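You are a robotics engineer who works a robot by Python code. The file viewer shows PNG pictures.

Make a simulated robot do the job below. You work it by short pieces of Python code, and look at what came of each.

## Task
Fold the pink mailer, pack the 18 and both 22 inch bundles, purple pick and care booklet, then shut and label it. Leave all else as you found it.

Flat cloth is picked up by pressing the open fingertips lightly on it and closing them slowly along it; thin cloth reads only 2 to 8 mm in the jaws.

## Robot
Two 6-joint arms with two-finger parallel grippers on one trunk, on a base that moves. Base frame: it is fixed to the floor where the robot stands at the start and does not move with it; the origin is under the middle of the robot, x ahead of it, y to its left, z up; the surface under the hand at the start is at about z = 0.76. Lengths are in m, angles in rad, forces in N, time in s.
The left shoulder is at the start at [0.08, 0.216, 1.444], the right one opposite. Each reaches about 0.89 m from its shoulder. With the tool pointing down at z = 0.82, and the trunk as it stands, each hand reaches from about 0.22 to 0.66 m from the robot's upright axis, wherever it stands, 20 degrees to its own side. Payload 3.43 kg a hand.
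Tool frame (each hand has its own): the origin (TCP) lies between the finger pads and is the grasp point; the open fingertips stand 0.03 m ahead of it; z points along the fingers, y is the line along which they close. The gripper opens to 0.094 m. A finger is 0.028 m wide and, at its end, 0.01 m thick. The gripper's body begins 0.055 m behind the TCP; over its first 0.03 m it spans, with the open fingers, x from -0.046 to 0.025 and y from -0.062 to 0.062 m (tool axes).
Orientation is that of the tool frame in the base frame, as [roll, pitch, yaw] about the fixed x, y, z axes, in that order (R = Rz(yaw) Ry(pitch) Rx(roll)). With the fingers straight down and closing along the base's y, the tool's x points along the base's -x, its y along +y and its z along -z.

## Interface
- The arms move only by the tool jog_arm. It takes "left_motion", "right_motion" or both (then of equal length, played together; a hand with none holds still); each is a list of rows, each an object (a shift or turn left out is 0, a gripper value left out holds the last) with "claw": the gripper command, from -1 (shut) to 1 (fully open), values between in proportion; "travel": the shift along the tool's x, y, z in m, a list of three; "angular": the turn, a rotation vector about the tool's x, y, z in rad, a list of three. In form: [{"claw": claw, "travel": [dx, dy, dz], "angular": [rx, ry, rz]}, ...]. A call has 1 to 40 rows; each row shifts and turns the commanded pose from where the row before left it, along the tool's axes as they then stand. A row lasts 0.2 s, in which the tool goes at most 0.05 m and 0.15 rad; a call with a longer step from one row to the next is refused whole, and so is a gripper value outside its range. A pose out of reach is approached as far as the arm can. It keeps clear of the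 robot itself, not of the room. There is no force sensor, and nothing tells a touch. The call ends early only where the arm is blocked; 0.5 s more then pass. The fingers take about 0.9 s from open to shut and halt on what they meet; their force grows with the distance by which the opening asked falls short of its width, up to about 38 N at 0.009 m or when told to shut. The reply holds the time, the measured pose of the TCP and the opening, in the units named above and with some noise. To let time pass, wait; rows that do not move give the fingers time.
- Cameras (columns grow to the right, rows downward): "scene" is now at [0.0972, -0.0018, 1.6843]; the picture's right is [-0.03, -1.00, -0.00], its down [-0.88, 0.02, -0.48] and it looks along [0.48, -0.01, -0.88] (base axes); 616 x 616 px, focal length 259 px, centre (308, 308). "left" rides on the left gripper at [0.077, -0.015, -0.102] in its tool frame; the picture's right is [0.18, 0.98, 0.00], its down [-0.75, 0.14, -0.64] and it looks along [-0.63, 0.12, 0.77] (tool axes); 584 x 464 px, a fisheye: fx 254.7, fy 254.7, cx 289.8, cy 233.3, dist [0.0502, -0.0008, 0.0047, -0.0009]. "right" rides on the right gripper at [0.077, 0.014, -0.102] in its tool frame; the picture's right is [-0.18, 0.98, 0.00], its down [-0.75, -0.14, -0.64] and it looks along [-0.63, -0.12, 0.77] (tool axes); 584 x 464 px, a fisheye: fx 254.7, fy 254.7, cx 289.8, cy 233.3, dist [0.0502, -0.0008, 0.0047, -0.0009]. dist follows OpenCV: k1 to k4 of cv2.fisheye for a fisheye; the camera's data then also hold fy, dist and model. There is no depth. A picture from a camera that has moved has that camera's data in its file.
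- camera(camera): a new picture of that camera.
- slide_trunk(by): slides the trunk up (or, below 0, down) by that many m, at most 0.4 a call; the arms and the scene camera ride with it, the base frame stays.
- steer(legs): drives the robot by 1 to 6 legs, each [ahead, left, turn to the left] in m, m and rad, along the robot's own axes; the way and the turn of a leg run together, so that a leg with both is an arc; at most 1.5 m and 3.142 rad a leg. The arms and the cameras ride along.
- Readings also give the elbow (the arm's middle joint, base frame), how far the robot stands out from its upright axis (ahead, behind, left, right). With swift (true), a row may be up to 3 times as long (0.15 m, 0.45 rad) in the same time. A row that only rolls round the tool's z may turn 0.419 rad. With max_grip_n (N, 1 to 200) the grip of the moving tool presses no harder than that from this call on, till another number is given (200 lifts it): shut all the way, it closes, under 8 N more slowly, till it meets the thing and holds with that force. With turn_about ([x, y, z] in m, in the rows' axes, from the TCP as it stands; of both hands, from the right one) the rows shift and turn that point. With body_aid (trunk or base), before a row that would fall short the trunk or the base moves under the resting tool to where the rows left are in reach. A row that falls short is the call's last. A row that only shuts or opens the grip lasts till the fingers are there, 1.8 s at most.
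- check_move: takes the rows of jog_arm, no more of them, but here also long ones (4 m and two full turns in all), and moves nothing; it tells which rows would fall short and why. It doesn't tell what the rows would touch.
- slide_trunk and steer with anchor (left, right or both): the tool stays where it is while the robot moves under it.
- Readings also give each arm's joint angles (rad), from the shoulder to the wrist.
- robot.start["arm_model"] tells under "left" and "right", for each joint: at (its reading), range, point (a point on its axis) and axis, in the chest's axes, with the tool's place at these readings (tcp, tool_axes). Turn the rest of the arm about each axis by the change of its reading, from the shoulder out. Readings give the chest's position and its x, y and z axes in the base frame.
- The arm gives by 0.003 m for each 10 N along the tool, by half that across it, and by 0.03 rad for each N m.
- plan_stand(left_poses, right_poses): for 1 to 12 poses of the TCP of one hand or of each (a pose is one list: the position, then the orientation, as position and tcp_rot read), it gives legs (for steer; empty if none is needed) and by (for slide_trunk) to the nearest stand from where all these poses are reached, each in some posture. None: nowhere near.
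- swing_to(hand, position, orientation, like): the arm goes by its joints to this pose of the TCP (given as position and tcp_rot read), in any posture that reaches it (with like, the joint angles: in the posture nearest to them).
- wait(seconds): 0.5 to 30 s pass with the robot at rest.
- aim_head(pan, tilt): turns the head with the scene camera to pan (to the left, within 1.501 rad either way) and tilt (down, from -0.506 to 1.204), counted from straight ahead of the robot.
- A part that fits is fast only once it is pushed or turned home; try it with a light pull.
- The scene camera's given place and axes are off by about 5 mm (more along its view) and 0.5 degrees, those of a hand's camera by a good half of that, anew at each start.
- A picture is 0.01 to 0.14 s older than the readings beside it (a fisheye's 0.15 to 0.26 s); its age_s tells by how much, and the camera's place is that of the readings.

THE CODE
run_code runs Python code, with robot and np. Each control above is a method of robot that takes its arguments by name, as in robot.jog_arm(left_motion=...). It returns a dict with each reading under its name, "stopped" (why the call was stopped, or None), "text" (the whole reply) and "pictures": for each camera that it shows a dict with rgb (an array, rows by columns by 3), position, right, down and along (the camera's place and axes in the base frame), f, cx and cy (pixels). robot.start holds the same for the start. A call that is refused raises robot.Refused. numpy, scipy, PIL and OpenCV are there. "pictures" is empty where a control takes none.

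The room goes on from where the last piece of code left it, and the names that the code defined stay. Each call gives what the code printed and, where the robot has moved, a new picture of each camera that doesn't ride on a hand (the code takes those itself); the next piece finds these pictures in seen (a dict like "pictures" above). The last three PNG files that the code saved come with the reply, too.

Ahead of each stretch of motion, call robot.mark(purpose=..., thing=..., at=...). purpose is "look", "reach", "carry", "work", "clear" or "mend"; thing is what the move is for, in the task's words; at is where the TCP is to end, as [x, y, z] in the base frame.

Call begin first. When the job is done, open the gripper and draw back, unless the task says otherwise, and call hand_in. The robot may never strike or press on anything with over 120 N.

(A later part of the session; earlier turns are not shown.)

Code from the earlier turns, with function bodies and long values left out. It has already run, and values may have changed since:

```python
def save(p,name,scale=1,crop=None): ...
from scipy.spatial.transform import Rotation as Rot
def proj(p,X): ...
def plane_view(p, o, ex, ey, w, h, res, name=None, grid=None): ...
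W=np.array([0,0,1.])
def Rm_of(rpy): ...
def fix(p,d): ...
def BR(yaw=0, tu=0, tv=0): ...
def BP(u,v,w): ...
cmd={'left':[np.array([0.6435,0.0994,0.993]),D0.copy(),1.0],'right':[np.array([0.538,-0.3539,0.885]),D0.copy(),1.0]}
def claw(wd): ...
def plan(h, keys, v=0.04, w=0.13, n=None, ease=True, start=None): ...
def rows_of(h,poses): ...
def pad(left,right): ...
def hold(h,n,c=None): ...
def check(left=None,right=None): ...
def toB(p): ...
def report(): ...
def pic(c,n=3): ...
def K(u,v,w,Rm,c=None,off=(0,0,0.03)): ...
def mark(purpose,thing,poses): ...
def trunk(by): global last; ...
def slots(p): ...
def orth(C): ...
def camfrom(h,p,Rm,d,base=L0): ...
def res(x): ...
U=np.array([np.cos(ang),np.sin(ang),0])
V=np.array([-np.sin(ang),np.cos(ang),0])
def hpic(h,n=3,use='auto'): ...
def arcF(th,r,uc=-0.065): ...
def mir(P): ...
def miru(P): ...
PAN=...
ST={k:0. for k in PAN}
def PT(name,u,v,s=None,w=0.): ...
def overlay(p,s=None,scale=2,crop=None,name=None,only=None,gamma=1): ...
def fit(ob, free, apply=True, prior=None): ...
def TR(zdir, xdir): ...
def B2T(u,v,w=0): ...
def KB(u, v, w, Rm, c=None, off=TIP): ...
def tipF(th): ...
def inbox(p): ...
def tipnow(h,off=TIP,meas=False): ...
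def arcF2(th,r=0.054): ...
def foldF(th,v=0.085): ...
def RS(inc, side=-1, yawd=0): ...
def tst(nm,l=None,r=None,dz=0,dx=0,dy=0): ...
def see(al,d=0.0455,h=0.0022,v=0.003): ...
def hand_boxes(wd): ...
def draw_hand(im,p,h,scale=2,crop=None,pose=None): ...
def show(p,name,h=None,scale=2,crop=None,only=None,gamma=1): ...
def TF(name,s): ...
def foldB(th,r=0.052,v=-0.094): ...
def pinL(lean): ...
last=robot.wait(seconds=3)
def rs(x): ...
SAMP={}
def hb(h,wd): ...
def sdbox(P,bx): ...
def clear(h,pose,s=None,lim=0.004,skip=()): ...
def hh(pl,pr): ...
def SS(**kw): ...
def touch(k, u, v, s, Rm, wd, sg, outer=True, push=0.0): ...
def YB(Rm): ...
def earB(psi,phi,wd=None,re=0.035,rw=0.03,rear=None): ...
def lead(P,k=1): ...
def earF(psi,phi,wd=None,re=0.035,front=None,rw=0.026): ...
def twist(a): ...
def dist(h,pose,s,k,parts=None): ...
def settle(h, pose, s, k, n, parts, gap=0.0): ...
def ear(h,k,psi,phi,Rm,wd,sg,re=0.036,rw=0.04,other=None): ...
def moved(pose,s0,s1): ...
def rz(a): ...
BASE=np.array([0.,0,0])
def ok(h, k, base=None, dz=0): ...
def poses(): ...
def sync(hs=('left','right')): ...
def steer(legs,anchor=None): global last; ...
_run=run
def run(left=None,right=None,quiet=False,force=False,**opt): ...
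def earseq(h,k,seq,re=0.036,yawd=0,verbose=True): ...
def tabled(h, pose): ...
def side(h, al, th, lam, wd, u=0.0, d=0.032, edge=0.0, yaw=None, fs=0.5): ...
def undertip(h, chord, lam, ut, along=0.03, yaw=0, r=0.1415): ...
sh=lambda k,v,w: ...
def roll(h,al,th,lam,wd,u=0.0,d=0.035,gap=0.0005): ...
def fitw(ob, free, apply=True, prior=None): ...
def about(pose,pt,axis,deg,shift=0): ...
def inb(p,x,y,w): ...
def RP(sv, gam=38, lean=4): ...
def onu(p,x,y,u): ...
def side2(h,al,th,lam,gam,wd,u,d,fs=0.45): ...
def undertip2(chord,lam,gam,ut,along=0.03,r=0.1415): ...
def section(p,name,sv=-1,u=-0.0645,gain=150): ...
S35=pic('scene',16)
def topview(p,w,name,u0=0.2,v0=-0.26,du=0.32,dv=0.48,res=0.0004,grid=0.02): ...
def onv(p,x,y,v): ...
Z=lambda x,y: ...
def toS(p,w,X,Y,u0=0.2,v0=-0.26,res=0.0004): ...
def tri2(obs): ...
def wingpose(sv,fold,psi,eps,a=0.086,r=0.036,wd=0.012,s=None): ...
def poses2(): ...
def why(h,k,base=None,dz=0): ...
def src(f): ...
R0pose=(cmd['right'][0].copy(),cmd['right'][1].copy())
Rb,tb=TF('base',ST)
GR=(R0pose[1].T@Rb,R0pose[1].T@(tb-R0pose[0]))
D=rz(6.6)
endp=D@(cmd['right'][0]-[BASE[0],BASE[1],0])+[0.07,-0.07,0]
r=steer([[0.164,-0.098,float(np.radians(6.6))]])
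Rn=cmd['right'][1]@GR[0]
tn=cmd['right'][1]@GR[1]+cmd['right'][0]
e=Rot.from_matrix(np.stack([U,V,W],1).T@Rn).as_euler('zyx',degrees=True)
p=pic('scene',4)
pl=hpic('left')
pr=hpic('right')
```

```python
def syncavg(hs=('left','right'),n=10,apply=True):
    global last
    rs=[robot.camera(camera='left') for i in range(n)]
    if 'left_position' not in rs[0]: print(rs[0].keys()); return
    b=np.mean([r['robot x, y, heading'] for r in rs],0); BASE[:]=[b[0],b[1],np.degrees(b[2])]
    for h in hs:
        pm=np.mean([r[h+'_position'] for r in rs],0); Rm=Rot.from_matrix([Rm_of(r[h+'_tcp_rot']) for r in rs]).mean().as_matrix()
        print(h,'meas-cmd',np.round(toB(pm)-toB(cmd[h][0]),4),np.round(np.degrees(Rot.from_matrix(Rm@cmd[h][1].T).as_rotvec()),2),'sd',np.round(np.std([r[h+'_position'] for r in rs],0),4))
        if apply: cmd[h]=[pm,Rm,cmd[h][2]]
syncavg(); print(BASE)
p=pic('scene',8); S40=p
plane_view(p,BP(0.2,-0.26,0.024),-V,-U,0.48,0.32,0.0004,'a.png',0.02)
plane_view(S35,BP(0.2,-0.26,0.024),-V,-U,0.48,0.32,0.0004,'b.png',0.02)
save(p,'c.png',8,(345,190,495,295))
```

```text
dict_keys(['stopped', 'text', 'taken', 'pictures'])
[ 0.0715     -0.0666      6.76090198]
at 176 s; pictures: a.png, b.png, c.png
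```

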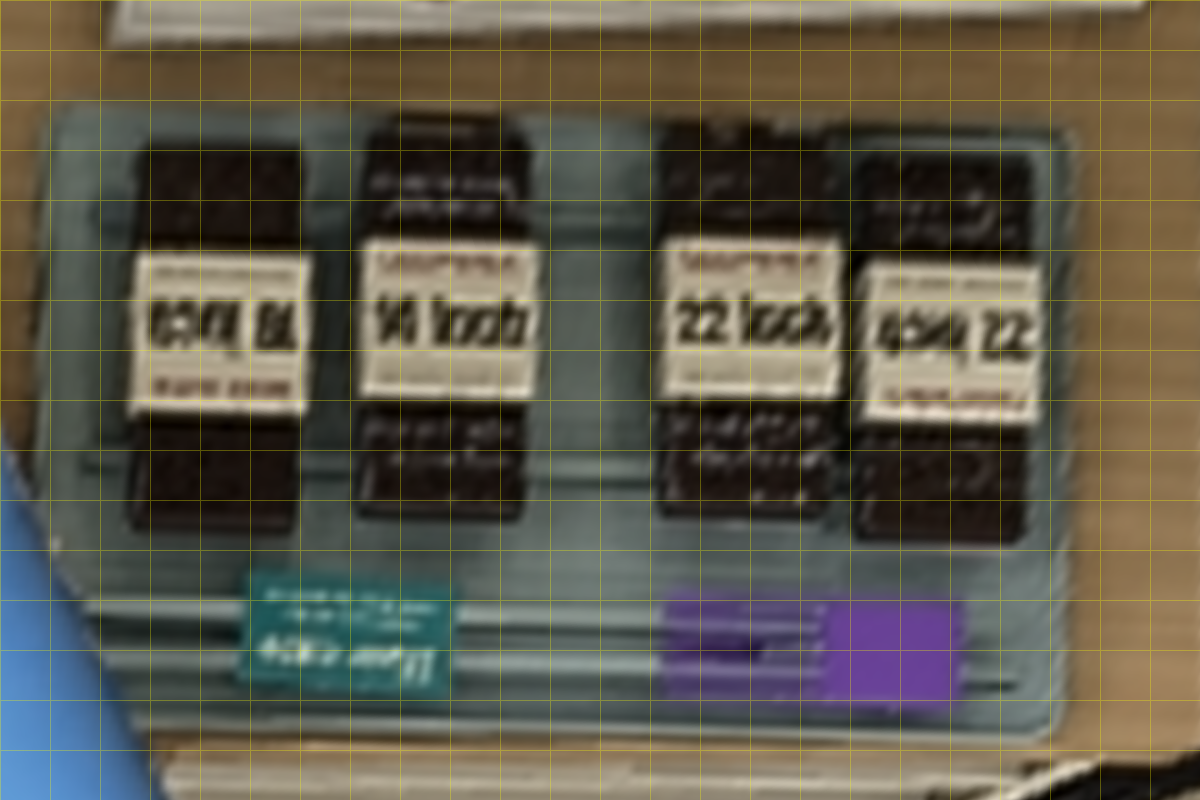

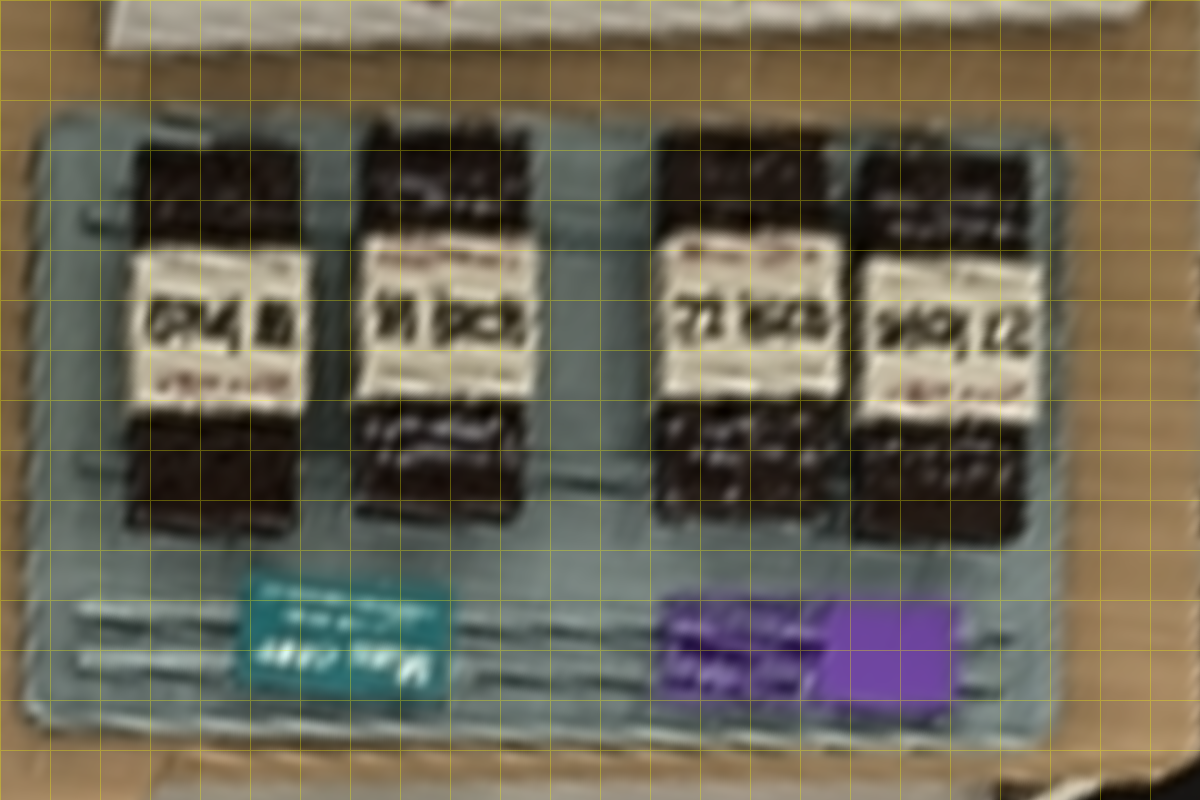

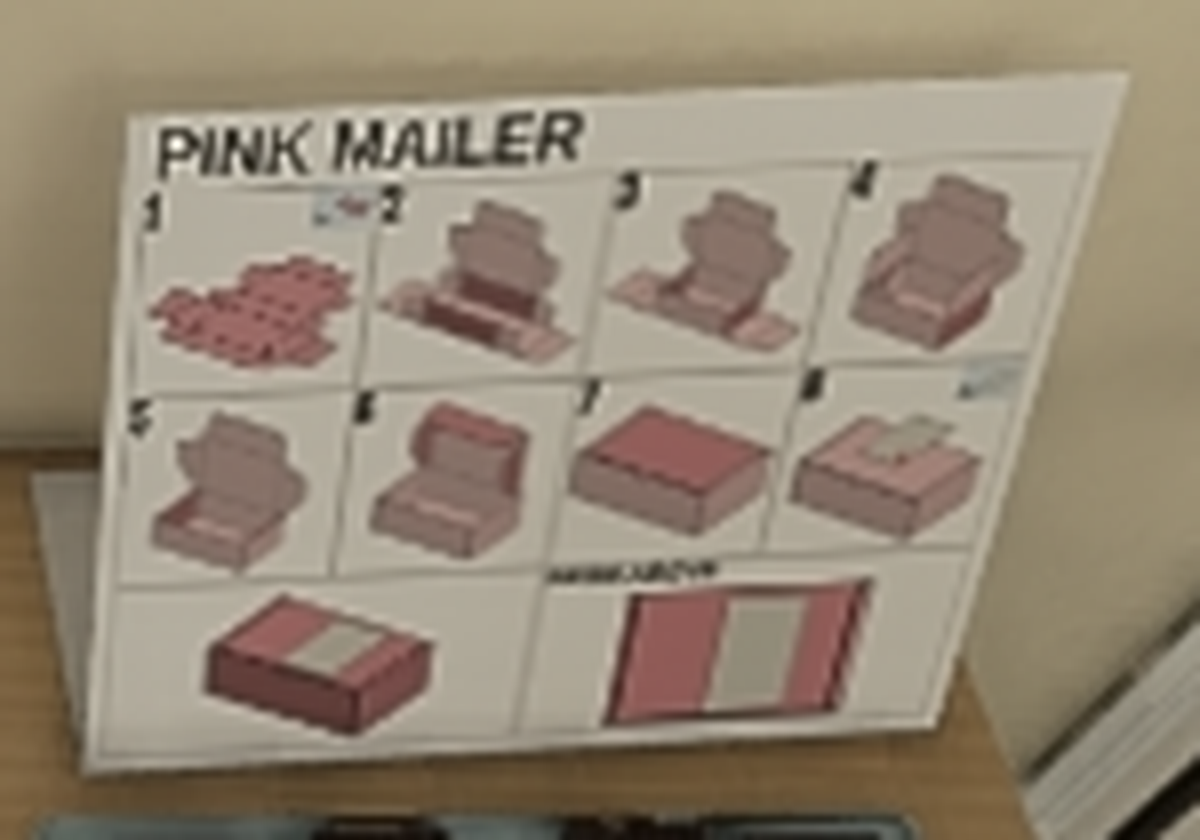

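```python
s0=dict(ST); s1=dict(ST); s1.update(du=0.02,dv=-0.068,yaw=0.0)
cl=cmd['left']; zt=cl[1][:,2]
kl=[(cl[0]-0.012*zt+0.03*W,cl[1],claw(0.03)),(cl[0]-0.04*zt+0.05*W+0.01*V,cl[1],claw(0.03)),K(-0.075,0.20,0.125,BR(10,-25,0),claw(0.03))]
L=plan('left',kl,v=0.04)
print([clear('left',q,s0,0.002) for q in L[:6]])
Rr=hold('right',4)
ks=[]
for f in (0.5,1):
    s=dict(ST); s.update({k:s0[k]+f*(s1[k]-s0[k]) for k in('du','dv','yaw')}); ks.append(moved(cmd['right'],s0,s))
Rr+=plan('right',ks,v=0.015,w=0.06)
print(len(L),len(Rr),[np.round(toB(q[0]+0.03*q[1][:,2]),3) for q in L[:6]])
print(check(L,Rr))
mark('carry','pink mailer',Rr)
run(L,Rr)
ST.update(s1)
p=pic('scene',4); S41=p
show(p,'s0.png','left right',scale=4,crop=(150,220,450,420))
pl=hpic('left'); pr=hpic('right'); show(pl,'l.png',scale=1.6); show(pr,'r.png',scale=1.6); L41=pl; R41=pr
```

```text
[{}, {}, {}, {}, {}, {}]
8 10 [array([0.029, 0.056, 0.045]), array([0.022, 0.056, 0.078]), array([0.006, 0.061, 0.112]), array([-0.02 ,  0.088,  0.121]), array([-0.039,  0.121,  0.124]), array([-0.055,  0.156,  0.125])]
every row is in reach
left tip(box) [-0.0742  0.1986  0.125 ] meas-cmd [ 0.0007 -0.0015 -0.0001] rot err [ 0.3 -0.2 -0.2] w 0.0298 q [ 0.45 -0.34  0.    2.29  0.18 -1.55 -0.24]
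right tip(box) [ 0.0536 -0.1767  0.0236] meas-cmd [ 0.0014 -0.0017 -0.0005] rot err [ 0.4 -0.   0.2] w 0.0133 q [-0.5  -0.09  0.    1.67 -0.35 -1.01  0.56]
chest [0.0723, -0.0648, 1.3686] t 179.4
at 179 s; pictures: scene, s0.png, l.png, r.png
```

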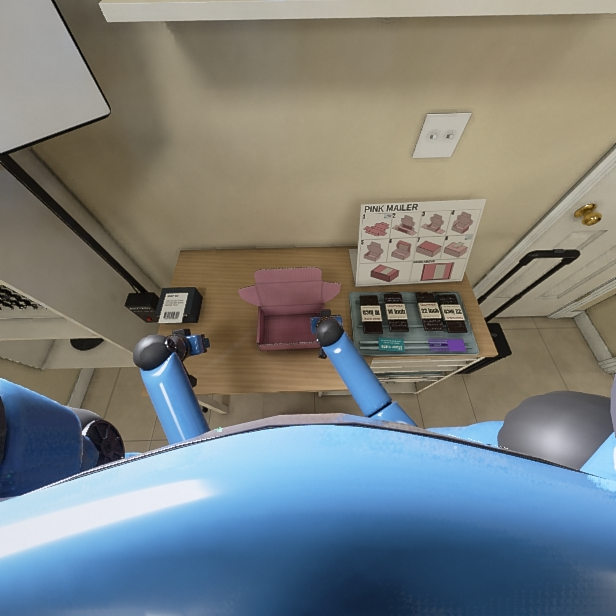

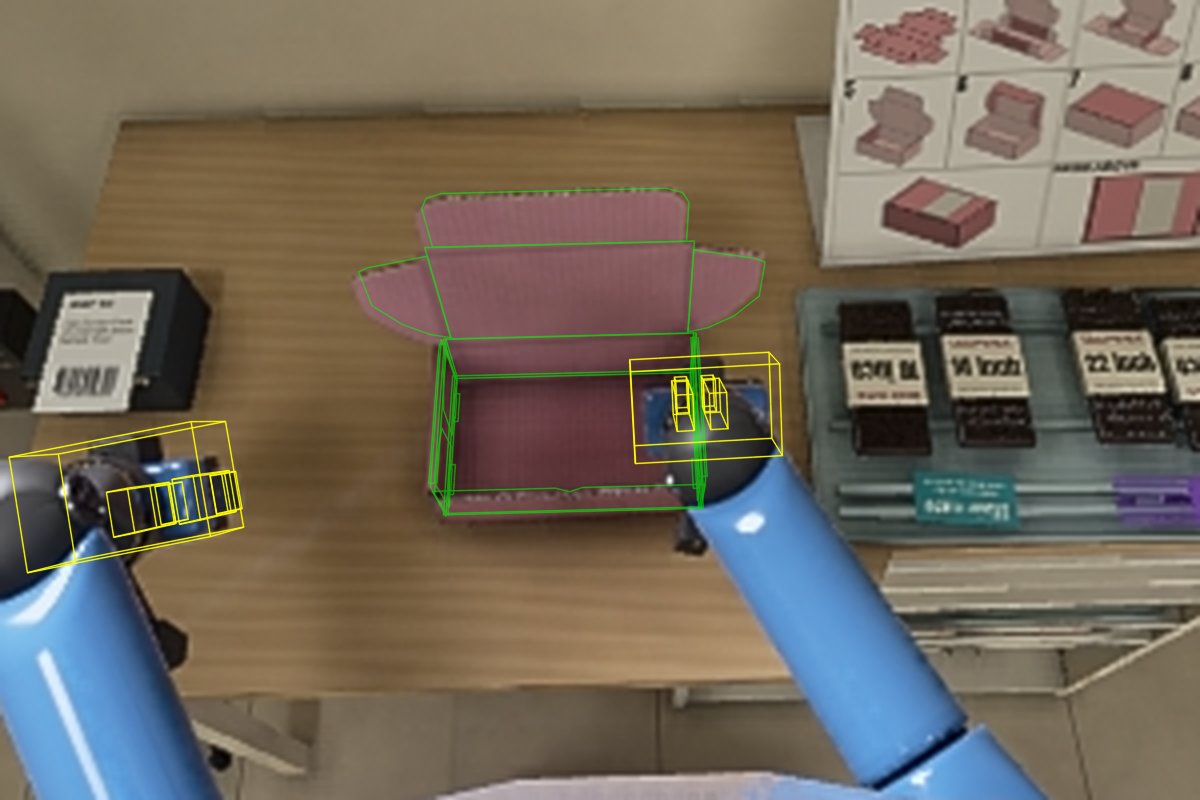

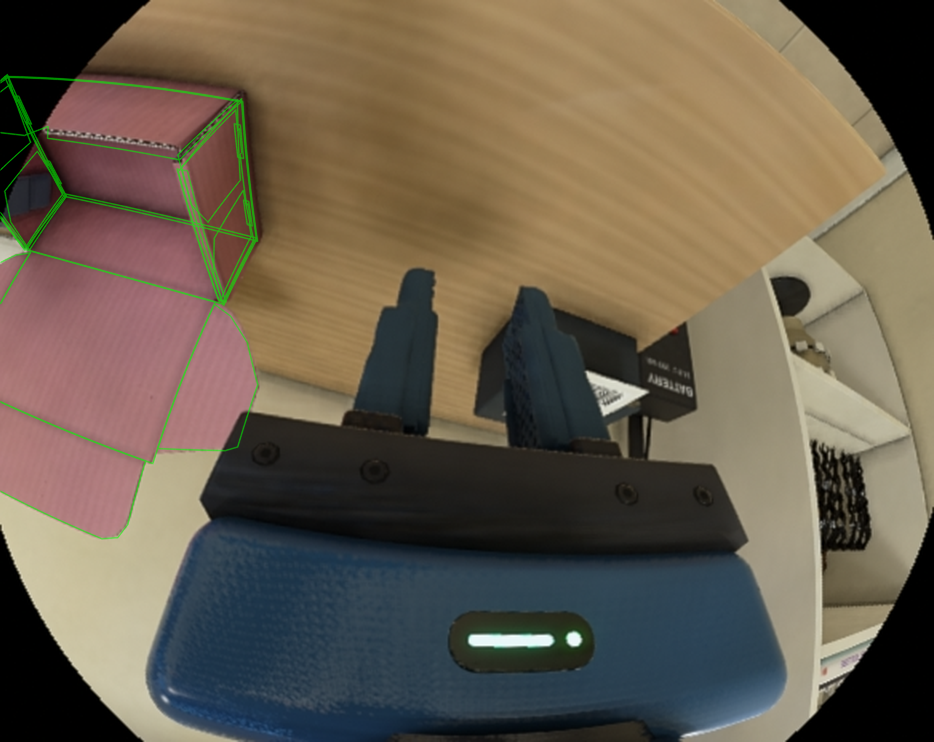

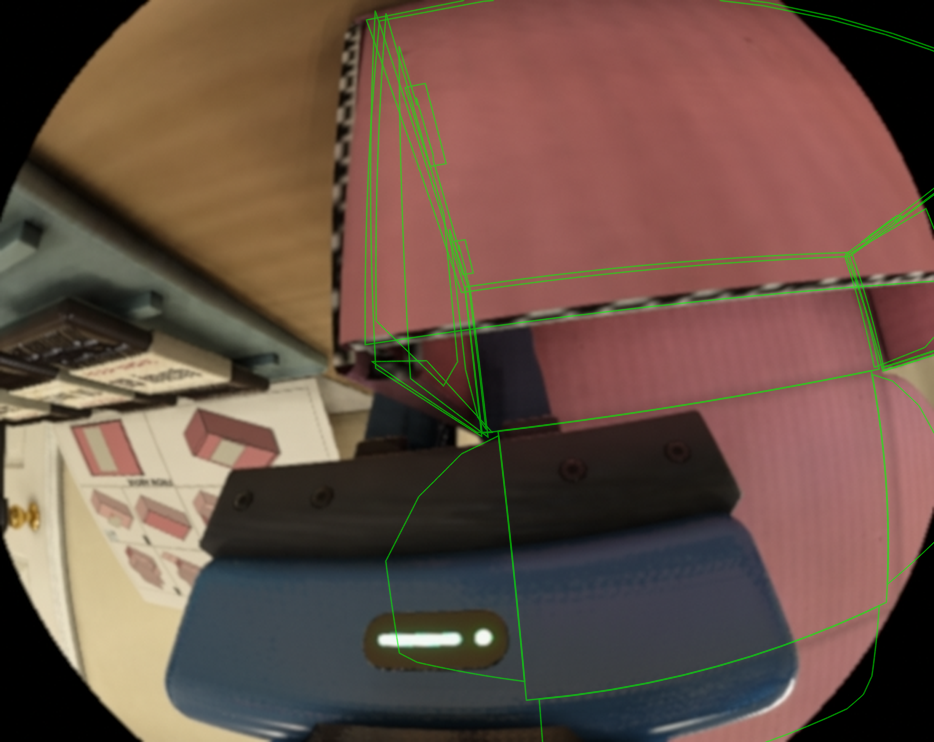

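```python
def nudge(hs,g=0.5):
    for h in hs.split():
        pm=np.array(last[h+'_position']); Rm=Rm_of(last[h+'_tcp_rot'])
        cmd[h]=[cmd[h][0]+g*(pm-cmd[h][0]),Rot.from_rotvec(g*Rot.from_matrix(Rm@cmd[h][1].T).as_rotvec()).as_matrix()@cmd[h][1],cmd[h][2]]
nudge('left right',0.5)
robot.mark(purpose='clear',thing='pink mailer',at=[float(x) for x in cmd['right'][0]+[0,0,0.05]])
run(None,hold('right',1,claw(0.03)),quiet=True); nudge('left right',0.33)
trunk(0.05); nudge('left right',0.4)
c=cmd['right']
ks=[(c[0]+0.022*W-0.012*U,c[1],claw(0.035)),K(0.022,-0.26,0.105,BR(0,-20,0),claw(0.06)),K(0.055,-0.335,0.085,BR(-1.5,-4,0),claw(0.08)),K(0.067,-0.346,0.055,BR(-1.5,0,0),claw(0.08))]
P=plan('right',ks,v=0.04)
print(len(P),[clear('right',q,ST,0.012) for q in P]); print(check(None,P))
```

```text
trunk dz 0.050000000000000044 None
left tip(box) [-0.0729  0.1996  0.175 ] meas-cmd [0.0016 0.0005 0.0001] rot err [ 0.1  0.1 -0.1] w 0.0298 q [ 0.45 -0.34  0.    2.29  0.18 -1.55 -0.24]
right tip(box) [ 0.0526 -0.1756  0.0742] meas-cmd [-0.0006  0.0007  0.0006] rot err [-0.2 -0.   0.1] w 0.0304 q [-0.5  -0.08  0.    1.66 -0.36 -1.01  0.57]
chest [0.0724, -0.0653, 1.4186] t 181.4
8 [{}, {}, {}, {}, {}, {}, {}, {}]
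every row is in reach
at 181 s; pictures: scene
```

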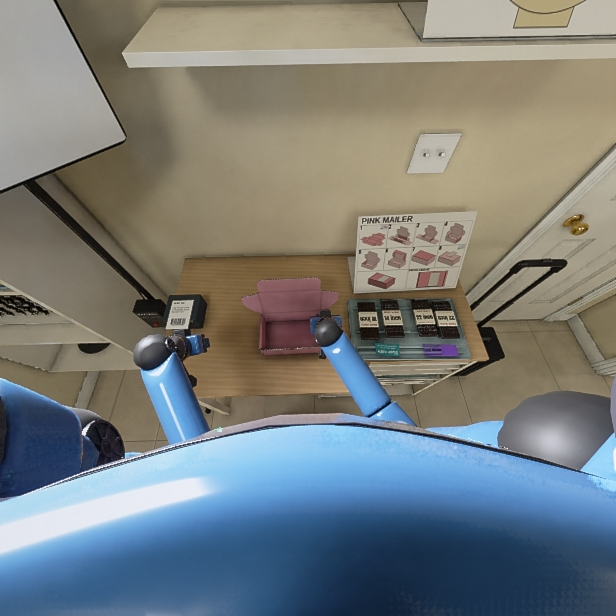

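```python
robot.mark(purpose='reach',thing='18 inch bundle',at=[float(x) for x in K(0.067,-0.346,0.013,BR(-1.5))[0]])
run(None,lead(P)); nudge('right',0.3)
pr=hpic('right',4); R42=pr; save(pr,'r.png',2)
plane_view(pr,BP(0.2,-0.26,0.024),-V,-U,0.48,0.32,0.0004,'a.png',0.02)
p=pic('scene',4); S42=p
show(p,'s0.png','left right',scale=4,crop=(150,220,500,420))
```

```text
left tip(box) [-0.0731  0.1996  0.1754] meas-cmd [0.0007 0.0002 0.0003] rot err [ 0.1 -0.1 -0. ] w 0.0298 q [ 0.45 -0.34  0.    2.29  0.18 -1.55 -0.24]
right tip(box) [ 0.0665 -0.3469  0.0555] meas-cmd [-0.0004 -0.0011  0.0005] rot err [0.3 0.3 0.1] w 0.0802 q [ 0.04  0.25  0.    1.36  0.   -1.61 -0.02]
chest [0.0721, -0.0654, 1.4187] t 183.5
at 183 s; pictures: scene, r.png, a.png, s0.png
```

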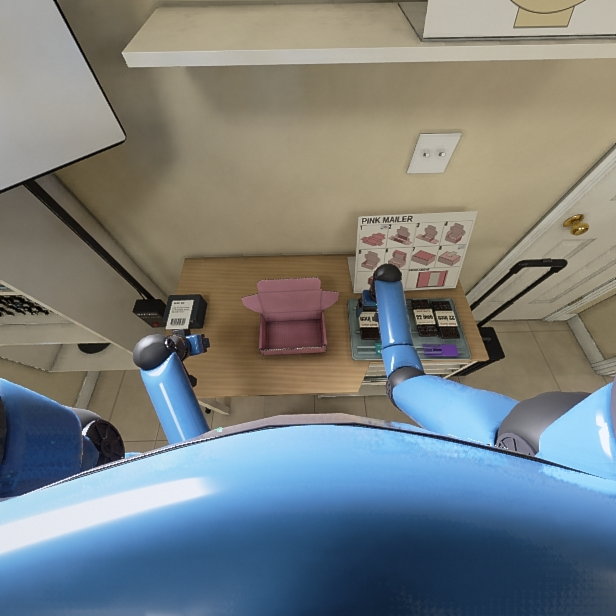

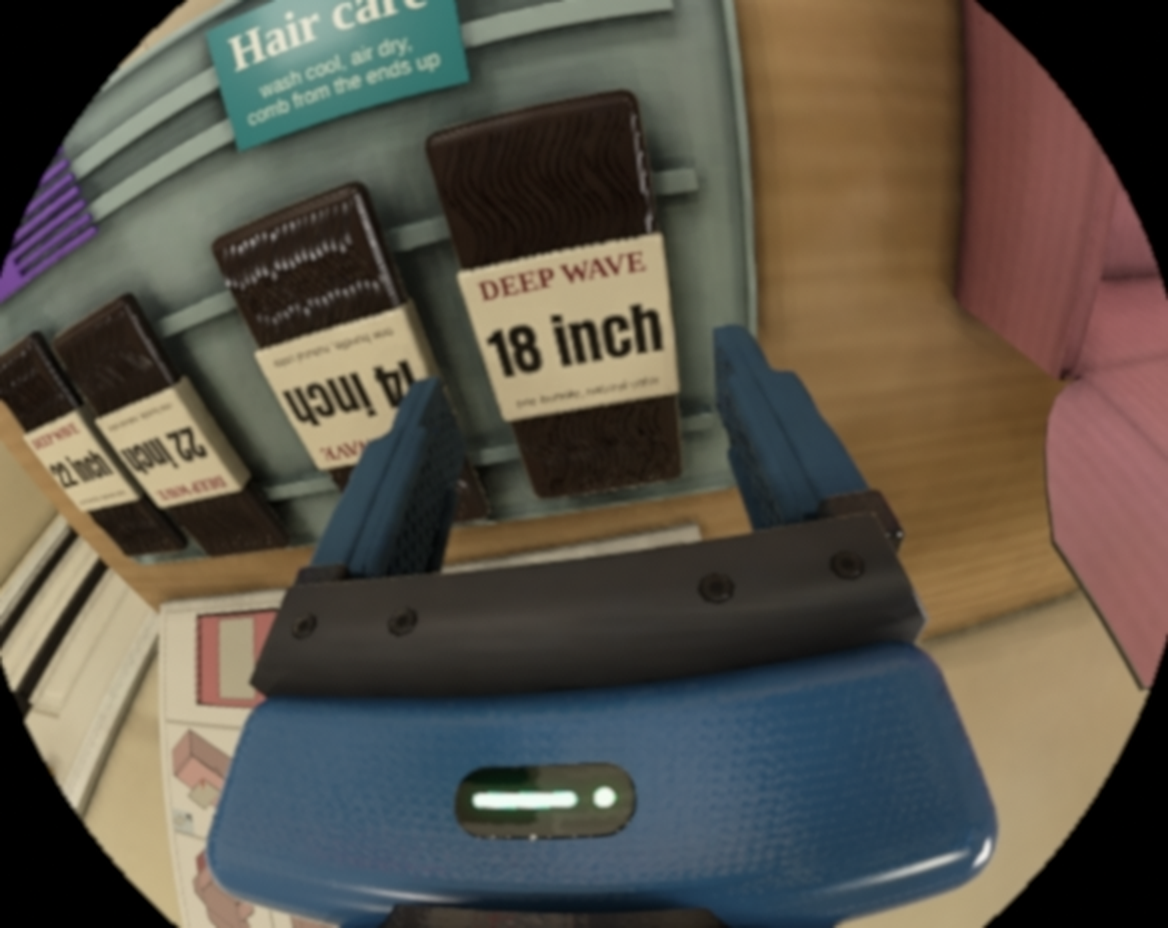

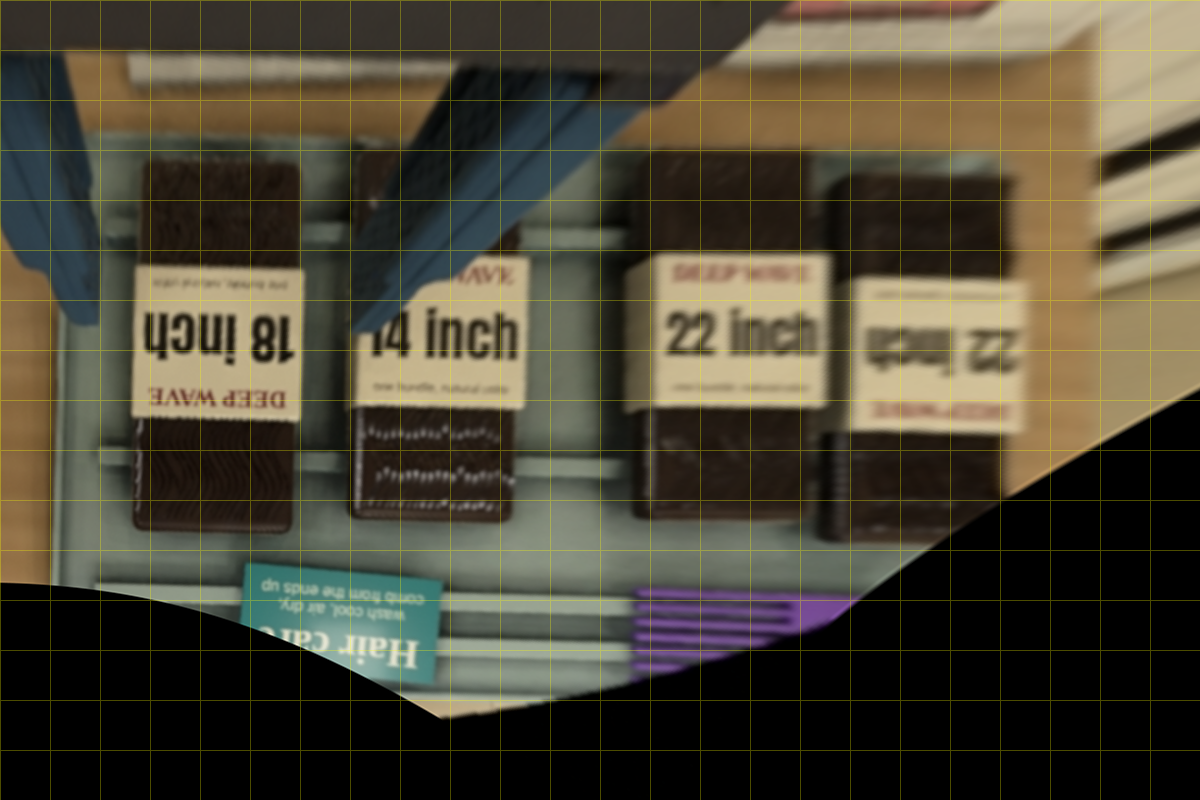

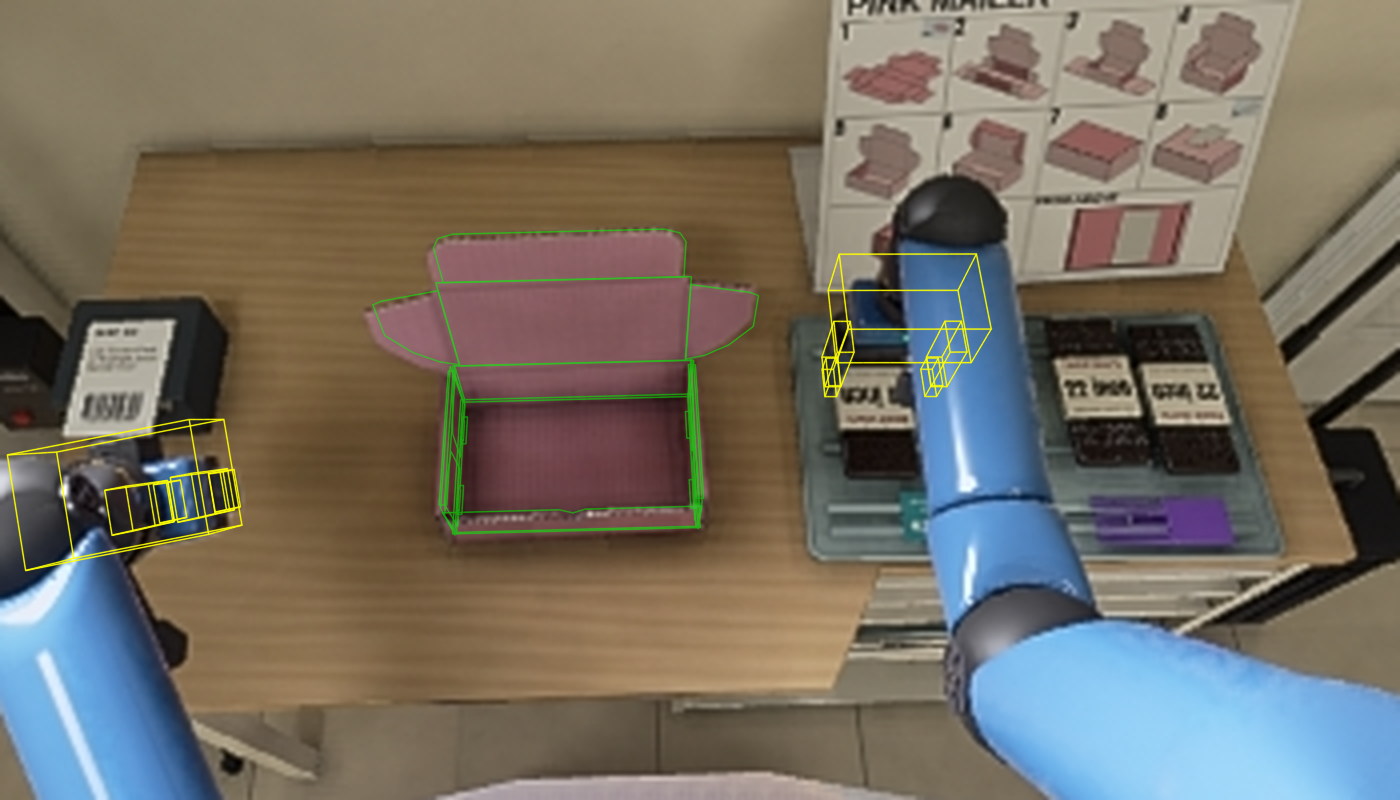

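```python
def vp(p,w,x,y,u0=0.2,v0=-0.26,res=0.0004): return proj(p,BP(u0-y*res,v0-x*res,w))
def T(*obs): return np.round(toB(tri2([(p,*uv) for p,uv in obs])),4)
for a,b in (((136,265),(136,254)),((304,270),(311,255)),((132,416),(130,411)),((299,421),(306,413)),((657,253),(664,240)),((829,254),(841,238)),((656,407),(664,397)),((828,408),(839,398)),((858,277),(866,263)),((1026,281),(1040,265)),((853,430),(864,421)),((1024,431),(1037,423)),((245,563),(249,568)),((443,581),(460,588)),((433,683),(451,699)),((634,589),(663,592))):
    print(T((R42,vp(R42,0.024,*a)),(S40,vp(S40,0.024,*b))))
save(R41,'a.png',5,(0,100,230,290))
```

```text
[ 0.0968 -0.3143  0.023 ]
[ 0.1026 -0.387   0.0113]
[ 0.0339 -0.3122  0.0257]
[ 0.0261 -0.375   0.0432]
[ 0.1025 -0.526   0.0223]
[ 0.1029 -0.5969  0.022 ]
[ 0.0391 -0.5243  0.0241]
[ 0.039  -0.595   0.0231]
[ 0.0922 -0.6058  0.0238]
[ 0.0915 -0.6757  0.0229]
[ 0.03   -0.605   0.0232]
[ 0.0295 -0.6746  0.0228]
[-0.0259 -0.3593  0.0217]
[-0.033  -0.445   0.0159]
[-0.077  -0.442   0.0141]
[-0.0356 -0.5271  0.0151]
at 183 s; pictures: a.png
```

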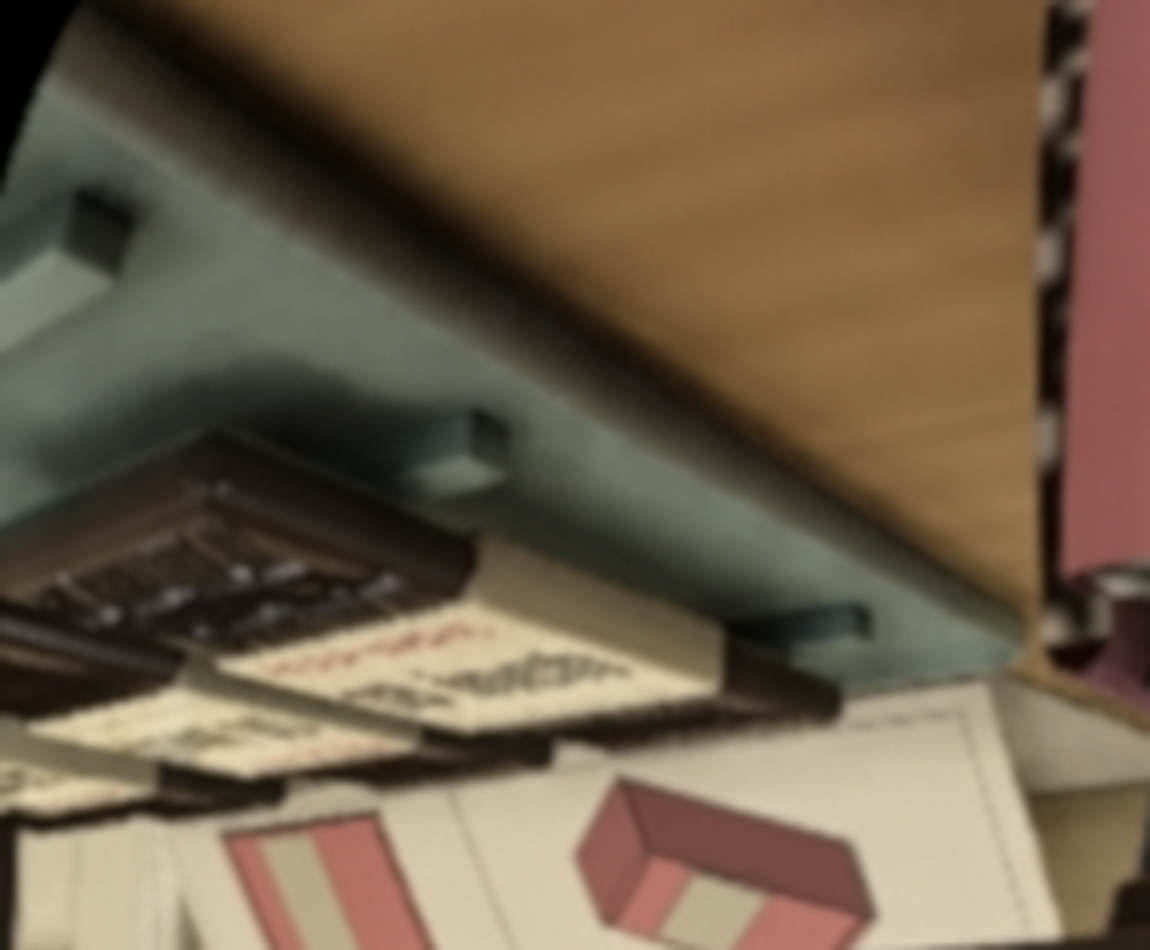

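```python
g=K(0.0645,-0.3462,0.013,BR(-1.5),claw(0.08))
P=plan('right',[g],v=0.02)
run(None,P,quiet=True,max_grip_n=15)
run(None,hold('right',1,-1),max_grip_n=15)
wd=last['right_width']; assert 0.06<wd<0.073, wd
def carry(src_v,w_end,u=0.017,v=-0.068,yaw0=-1.5):
    t=toB(tipnow('right',(0,0,0.03)))
    ks=[K(t[0]-0.003,t[1],t[2]+0.035,BR(yaw0),-1),K(0.022,(t[1]-0.2)/2,0.10,BR(38),-1),K(0.005,-0.18,0.112,BR(78),-1),K(u-0.002,v-0.012,0.10,BR(90),-1),K(u,v,w_end,BR(90),-1)]
    return plan('right',ks,v=0.04,w=0.14)
def objclear(P,tool_obj,half,s=None):
    # least distance from the held box-shaped thing to the mailer's panels
    s=s or ST; out=[]
    for t,Rm,c in P:
        d=9
        for k in PAN:
            if k=='base': continue
            Rp_,tp=TF(k,s); Q=(SAMP[k]@Rp_.T+tp-t)@Rm-tool_obj
            d=min(d,sdbox(Q,[(-x,x) for x in half]).min())
        out.append(int(d*1000))
    return out
P=carry(-0.346,0.06)
print(len(P),objclear(P,np.array([0,0,0.026]),(0.076,0.035,0.006)))
print([clear('right',(q[0],q[1],claw(0.068)),ST,0.01) for q in P]); print(check(None,P))
pr=hpic('right',2); save(pr,'r.png',1.5)
```

```text
left tip(box) [-0.073   0.1997  0.1755] meas-cmd [0.0007 0.0003 0.0004] rot err [ 0.1 -0.1 -0. ] w 0.0298 q [ 0.45 -0.34  0.    2.29  0.18 -1.55 -0.24]
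right tip(box) [ 0.0655 -0.3463  0.0136] meas-cmd [0.001  0.0001 0.0006] rot err [-0.3 -0.  -0. ] w 0.0677 q [ 0.03  0.26  0.    1.21 -0.   -1.47 -0.01]
chest [0.072, -0.0653, 1.4187] t 185.9
17 [115, 95, 69, 45, 22, 14, 11, 2, 5, 15, 25, 34, 39, 37, 34, 28, 29]
[{}, {}, {}, {}, {}, {}, {}, {}, {}, {}, {}, {}, {}, {}, {}, {}, {}]
every row is in reach
at 186 s; pictures: scene, r.png
```

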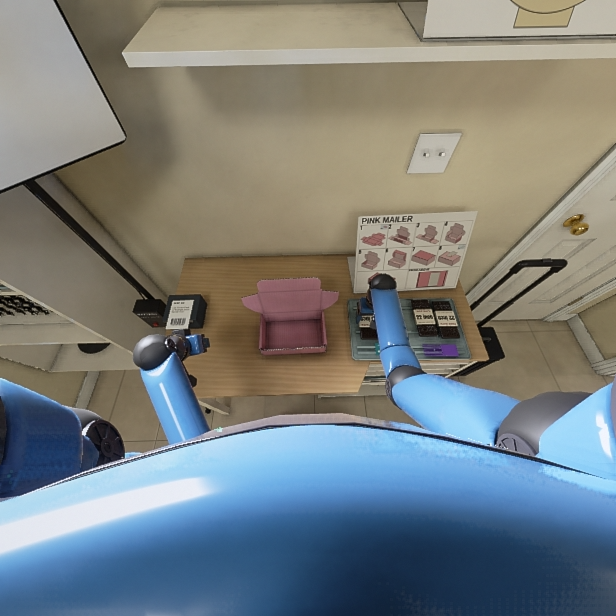

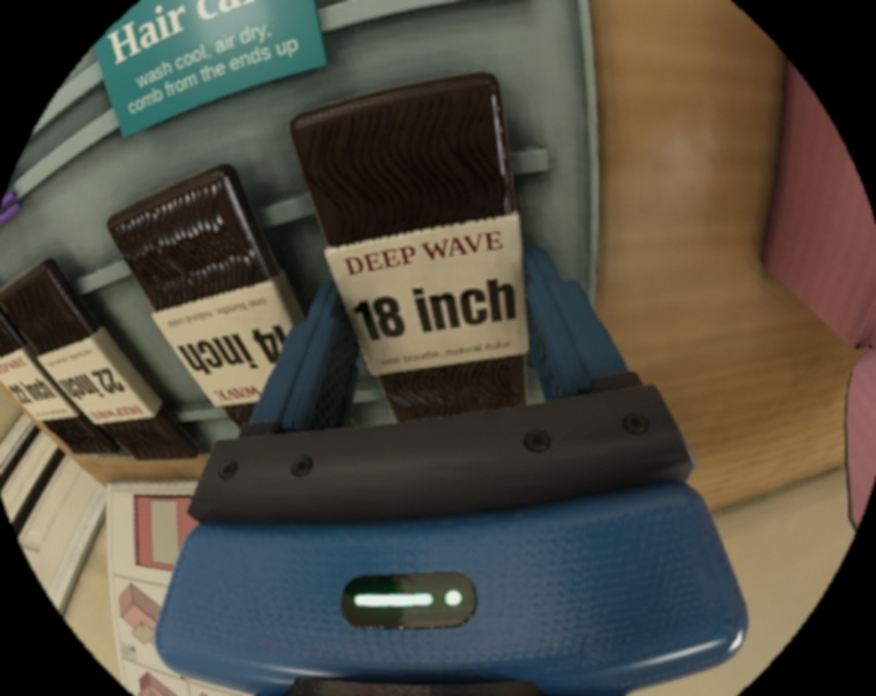

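```python
def carry(w_end,u=0.017,v=-0.068):
    t=toB(tipnow('right',(0,0,0.03))); y0=np.degrees(Rot.from_matrix(cmd['right'][1]@BR(0).T).as_rotvec()[2])
    ks=[K(t[0]-0.002,t[1],t[2]+0.03,BR(y0),-1),K(0.012,(t[1]-0.25)/2,0.092,BR(45),-1),K(0.0,-0.19,0.11,BR(83),-1),K(u-0.003,v-0.012,0.098,BR(90),-1),K(u,v,w_end,BR(90),-1)]
    return plan('right',ks,v=0.04,w=0.14)
P=carry(0.05)
oc=objclear(P,np.array([0,0,0.026]),(0.076,0.035,0.006)); print(len(P),oc)
assert min(oc)>12
robot.mark(purpose='carry',thing='18 inch bundle',at=[float(x) for x in K(0.017,-0.068,0.003,BR(90))[0]])
run(None,P); nudge('right',0.3)
pr=hpic('right',3); R43=pr; show(pr,'r.png',scale=2)
p=pic('scene',3); show(p,'s0.png','right',scale=4,crop=(150,220,500,420))
```

```text
18 [115, 96, 77, 59, 43, 36, 37, 34, 22, 21, 32, 37, 39, 38, 34, 32, 28, 30]
left tip(box) [-0.073   0.1995  0.1755] meas-cmd [0.0008 0.0002 0.0004] rot err [ 0.1 -0.1 -0. ] w 0.0298 q [ 0.45 -0.34  0.    2.29  0.18 -1.55 -0.24]
right tip(box) [ 0.0167 -0.0673  0.0503] meas-cmd [-0.0003  0.0007  0.0003] rot err [ 0.  -0.  -0.3] w 0.0677 q [-0.59  0.35  0.    1.21 -0.   -1.55 -0.98]
chest [0.0723, -0.0655, 1.4187] t 190.0
at 190 s; pictures: scene, r.png, s0.png
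```

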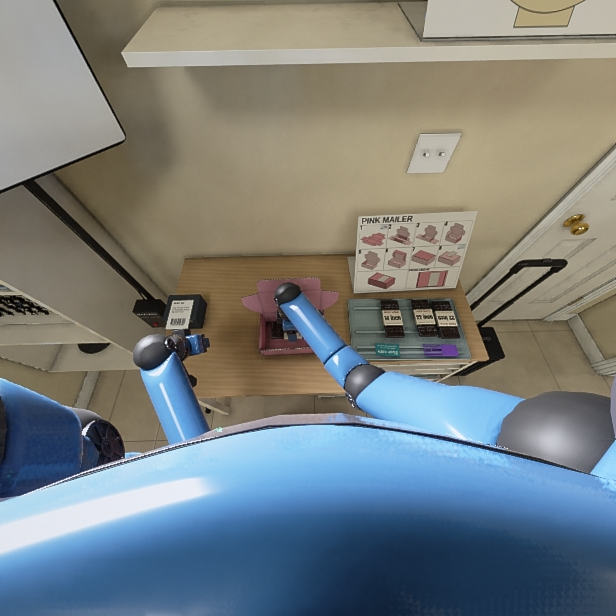

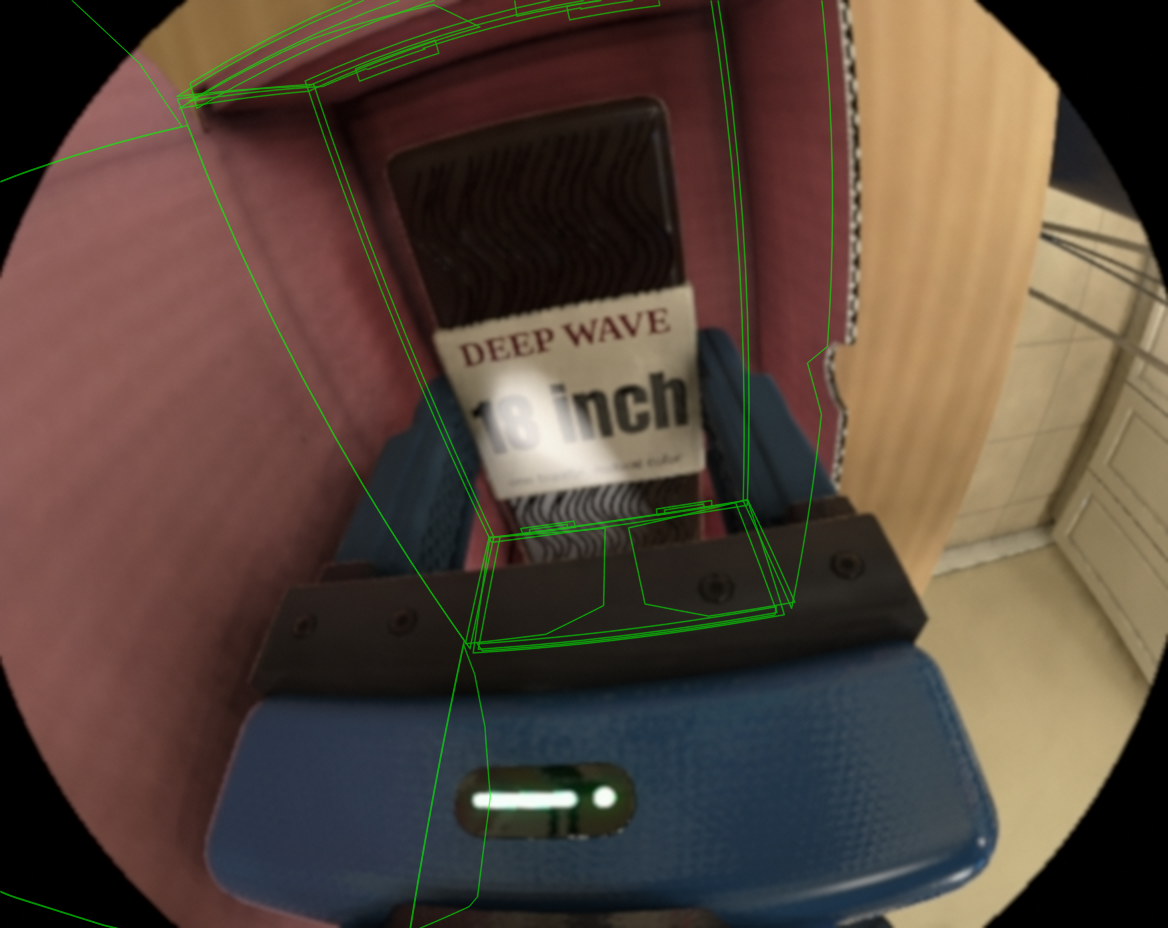

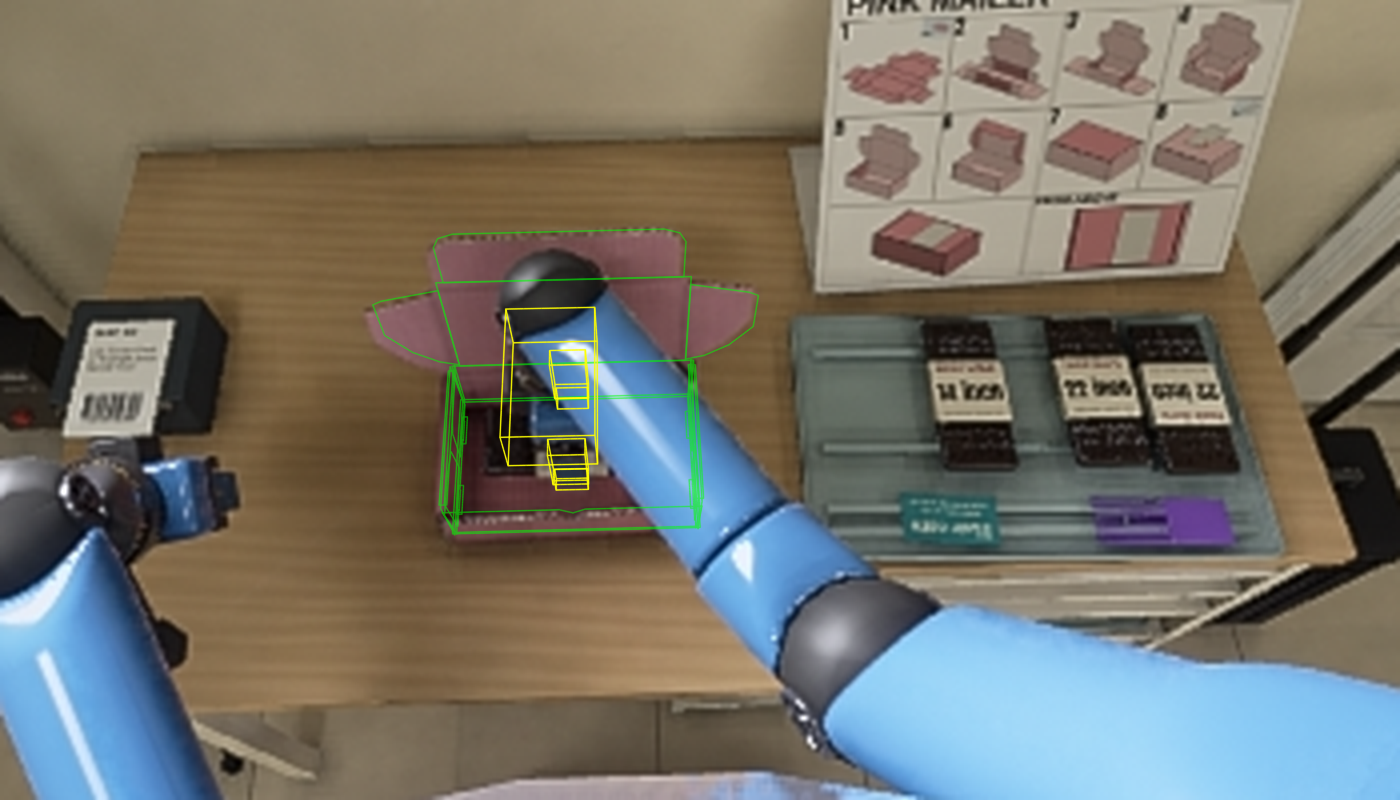

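```python
UB,VB=0.014,-0.065
P=plan('right',[K(UB,VB,0.003,BR(90),-1)],v=0.02)
run(None,P,quiet=True)
robot.mark(purpose='clear',thing='18 inch bundle',at=[float(x) for x in K(UB,VB-0.01,0.09,BR(90))[0]])
run(None,hold('right',1,claw(0.078)))
pr=hpic('right',3); R44=pr; show(pr,'r.png',scale=2)
def back(u,v,w,yaw,wd):
    t=toB(tipnow('right',(0,0,0.03))); c=cmd['right'][2]
    ks=[K(t[0]-0.002,t[1]-0.004,0.07,BR(90),c),K(0.003,-0.16,0.105,BR(85),c),K(0.01,-0.30,0.10,BR(45+yaw/2),claw(wd)),K(u-0.004,v+0.015,w+0.03,BR(yaw),claw(wd)),K(u,v,w,BR(yaw),claw(wd))]
    return plan('right',ks,v=0.045,w=0.14)
P=back(0.066,-0.5565,0.036,-1.0,0.078)
print(len(P),[clear('right',q,ST,0.008) for q in P]); print(check(None,P))
```

```text
left tip(box) [-0.0729  0.1996  0.1754] meas-cmd [0.0008 0.0003 0.0003] rot err [ 0.1 -0.1 -0. ] w 0.0298 q [ 0.45 -0.34  0.    2.29  0.18 -1.55 -0.24]
right tip(box) [ 0.0145 -0.0637  0.0033] meas-cmd [0.0005 0.0013 0.0003] rot err [ 0.  -0.  -0.3] w 0.0773 q [-0.6   0.38  0.    1.   -0.   -1.38 -0.97]
chest [0.0722, -0.0653, 1.4187] t 191.8
18 [{}, {}, {}, {}, {}, {}, {}, {}, {}, {}, {}, {}, {}, {}, {}, {}, {}, {}]
every row is in reach
at 192 s; pictures: scene, r.png
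```

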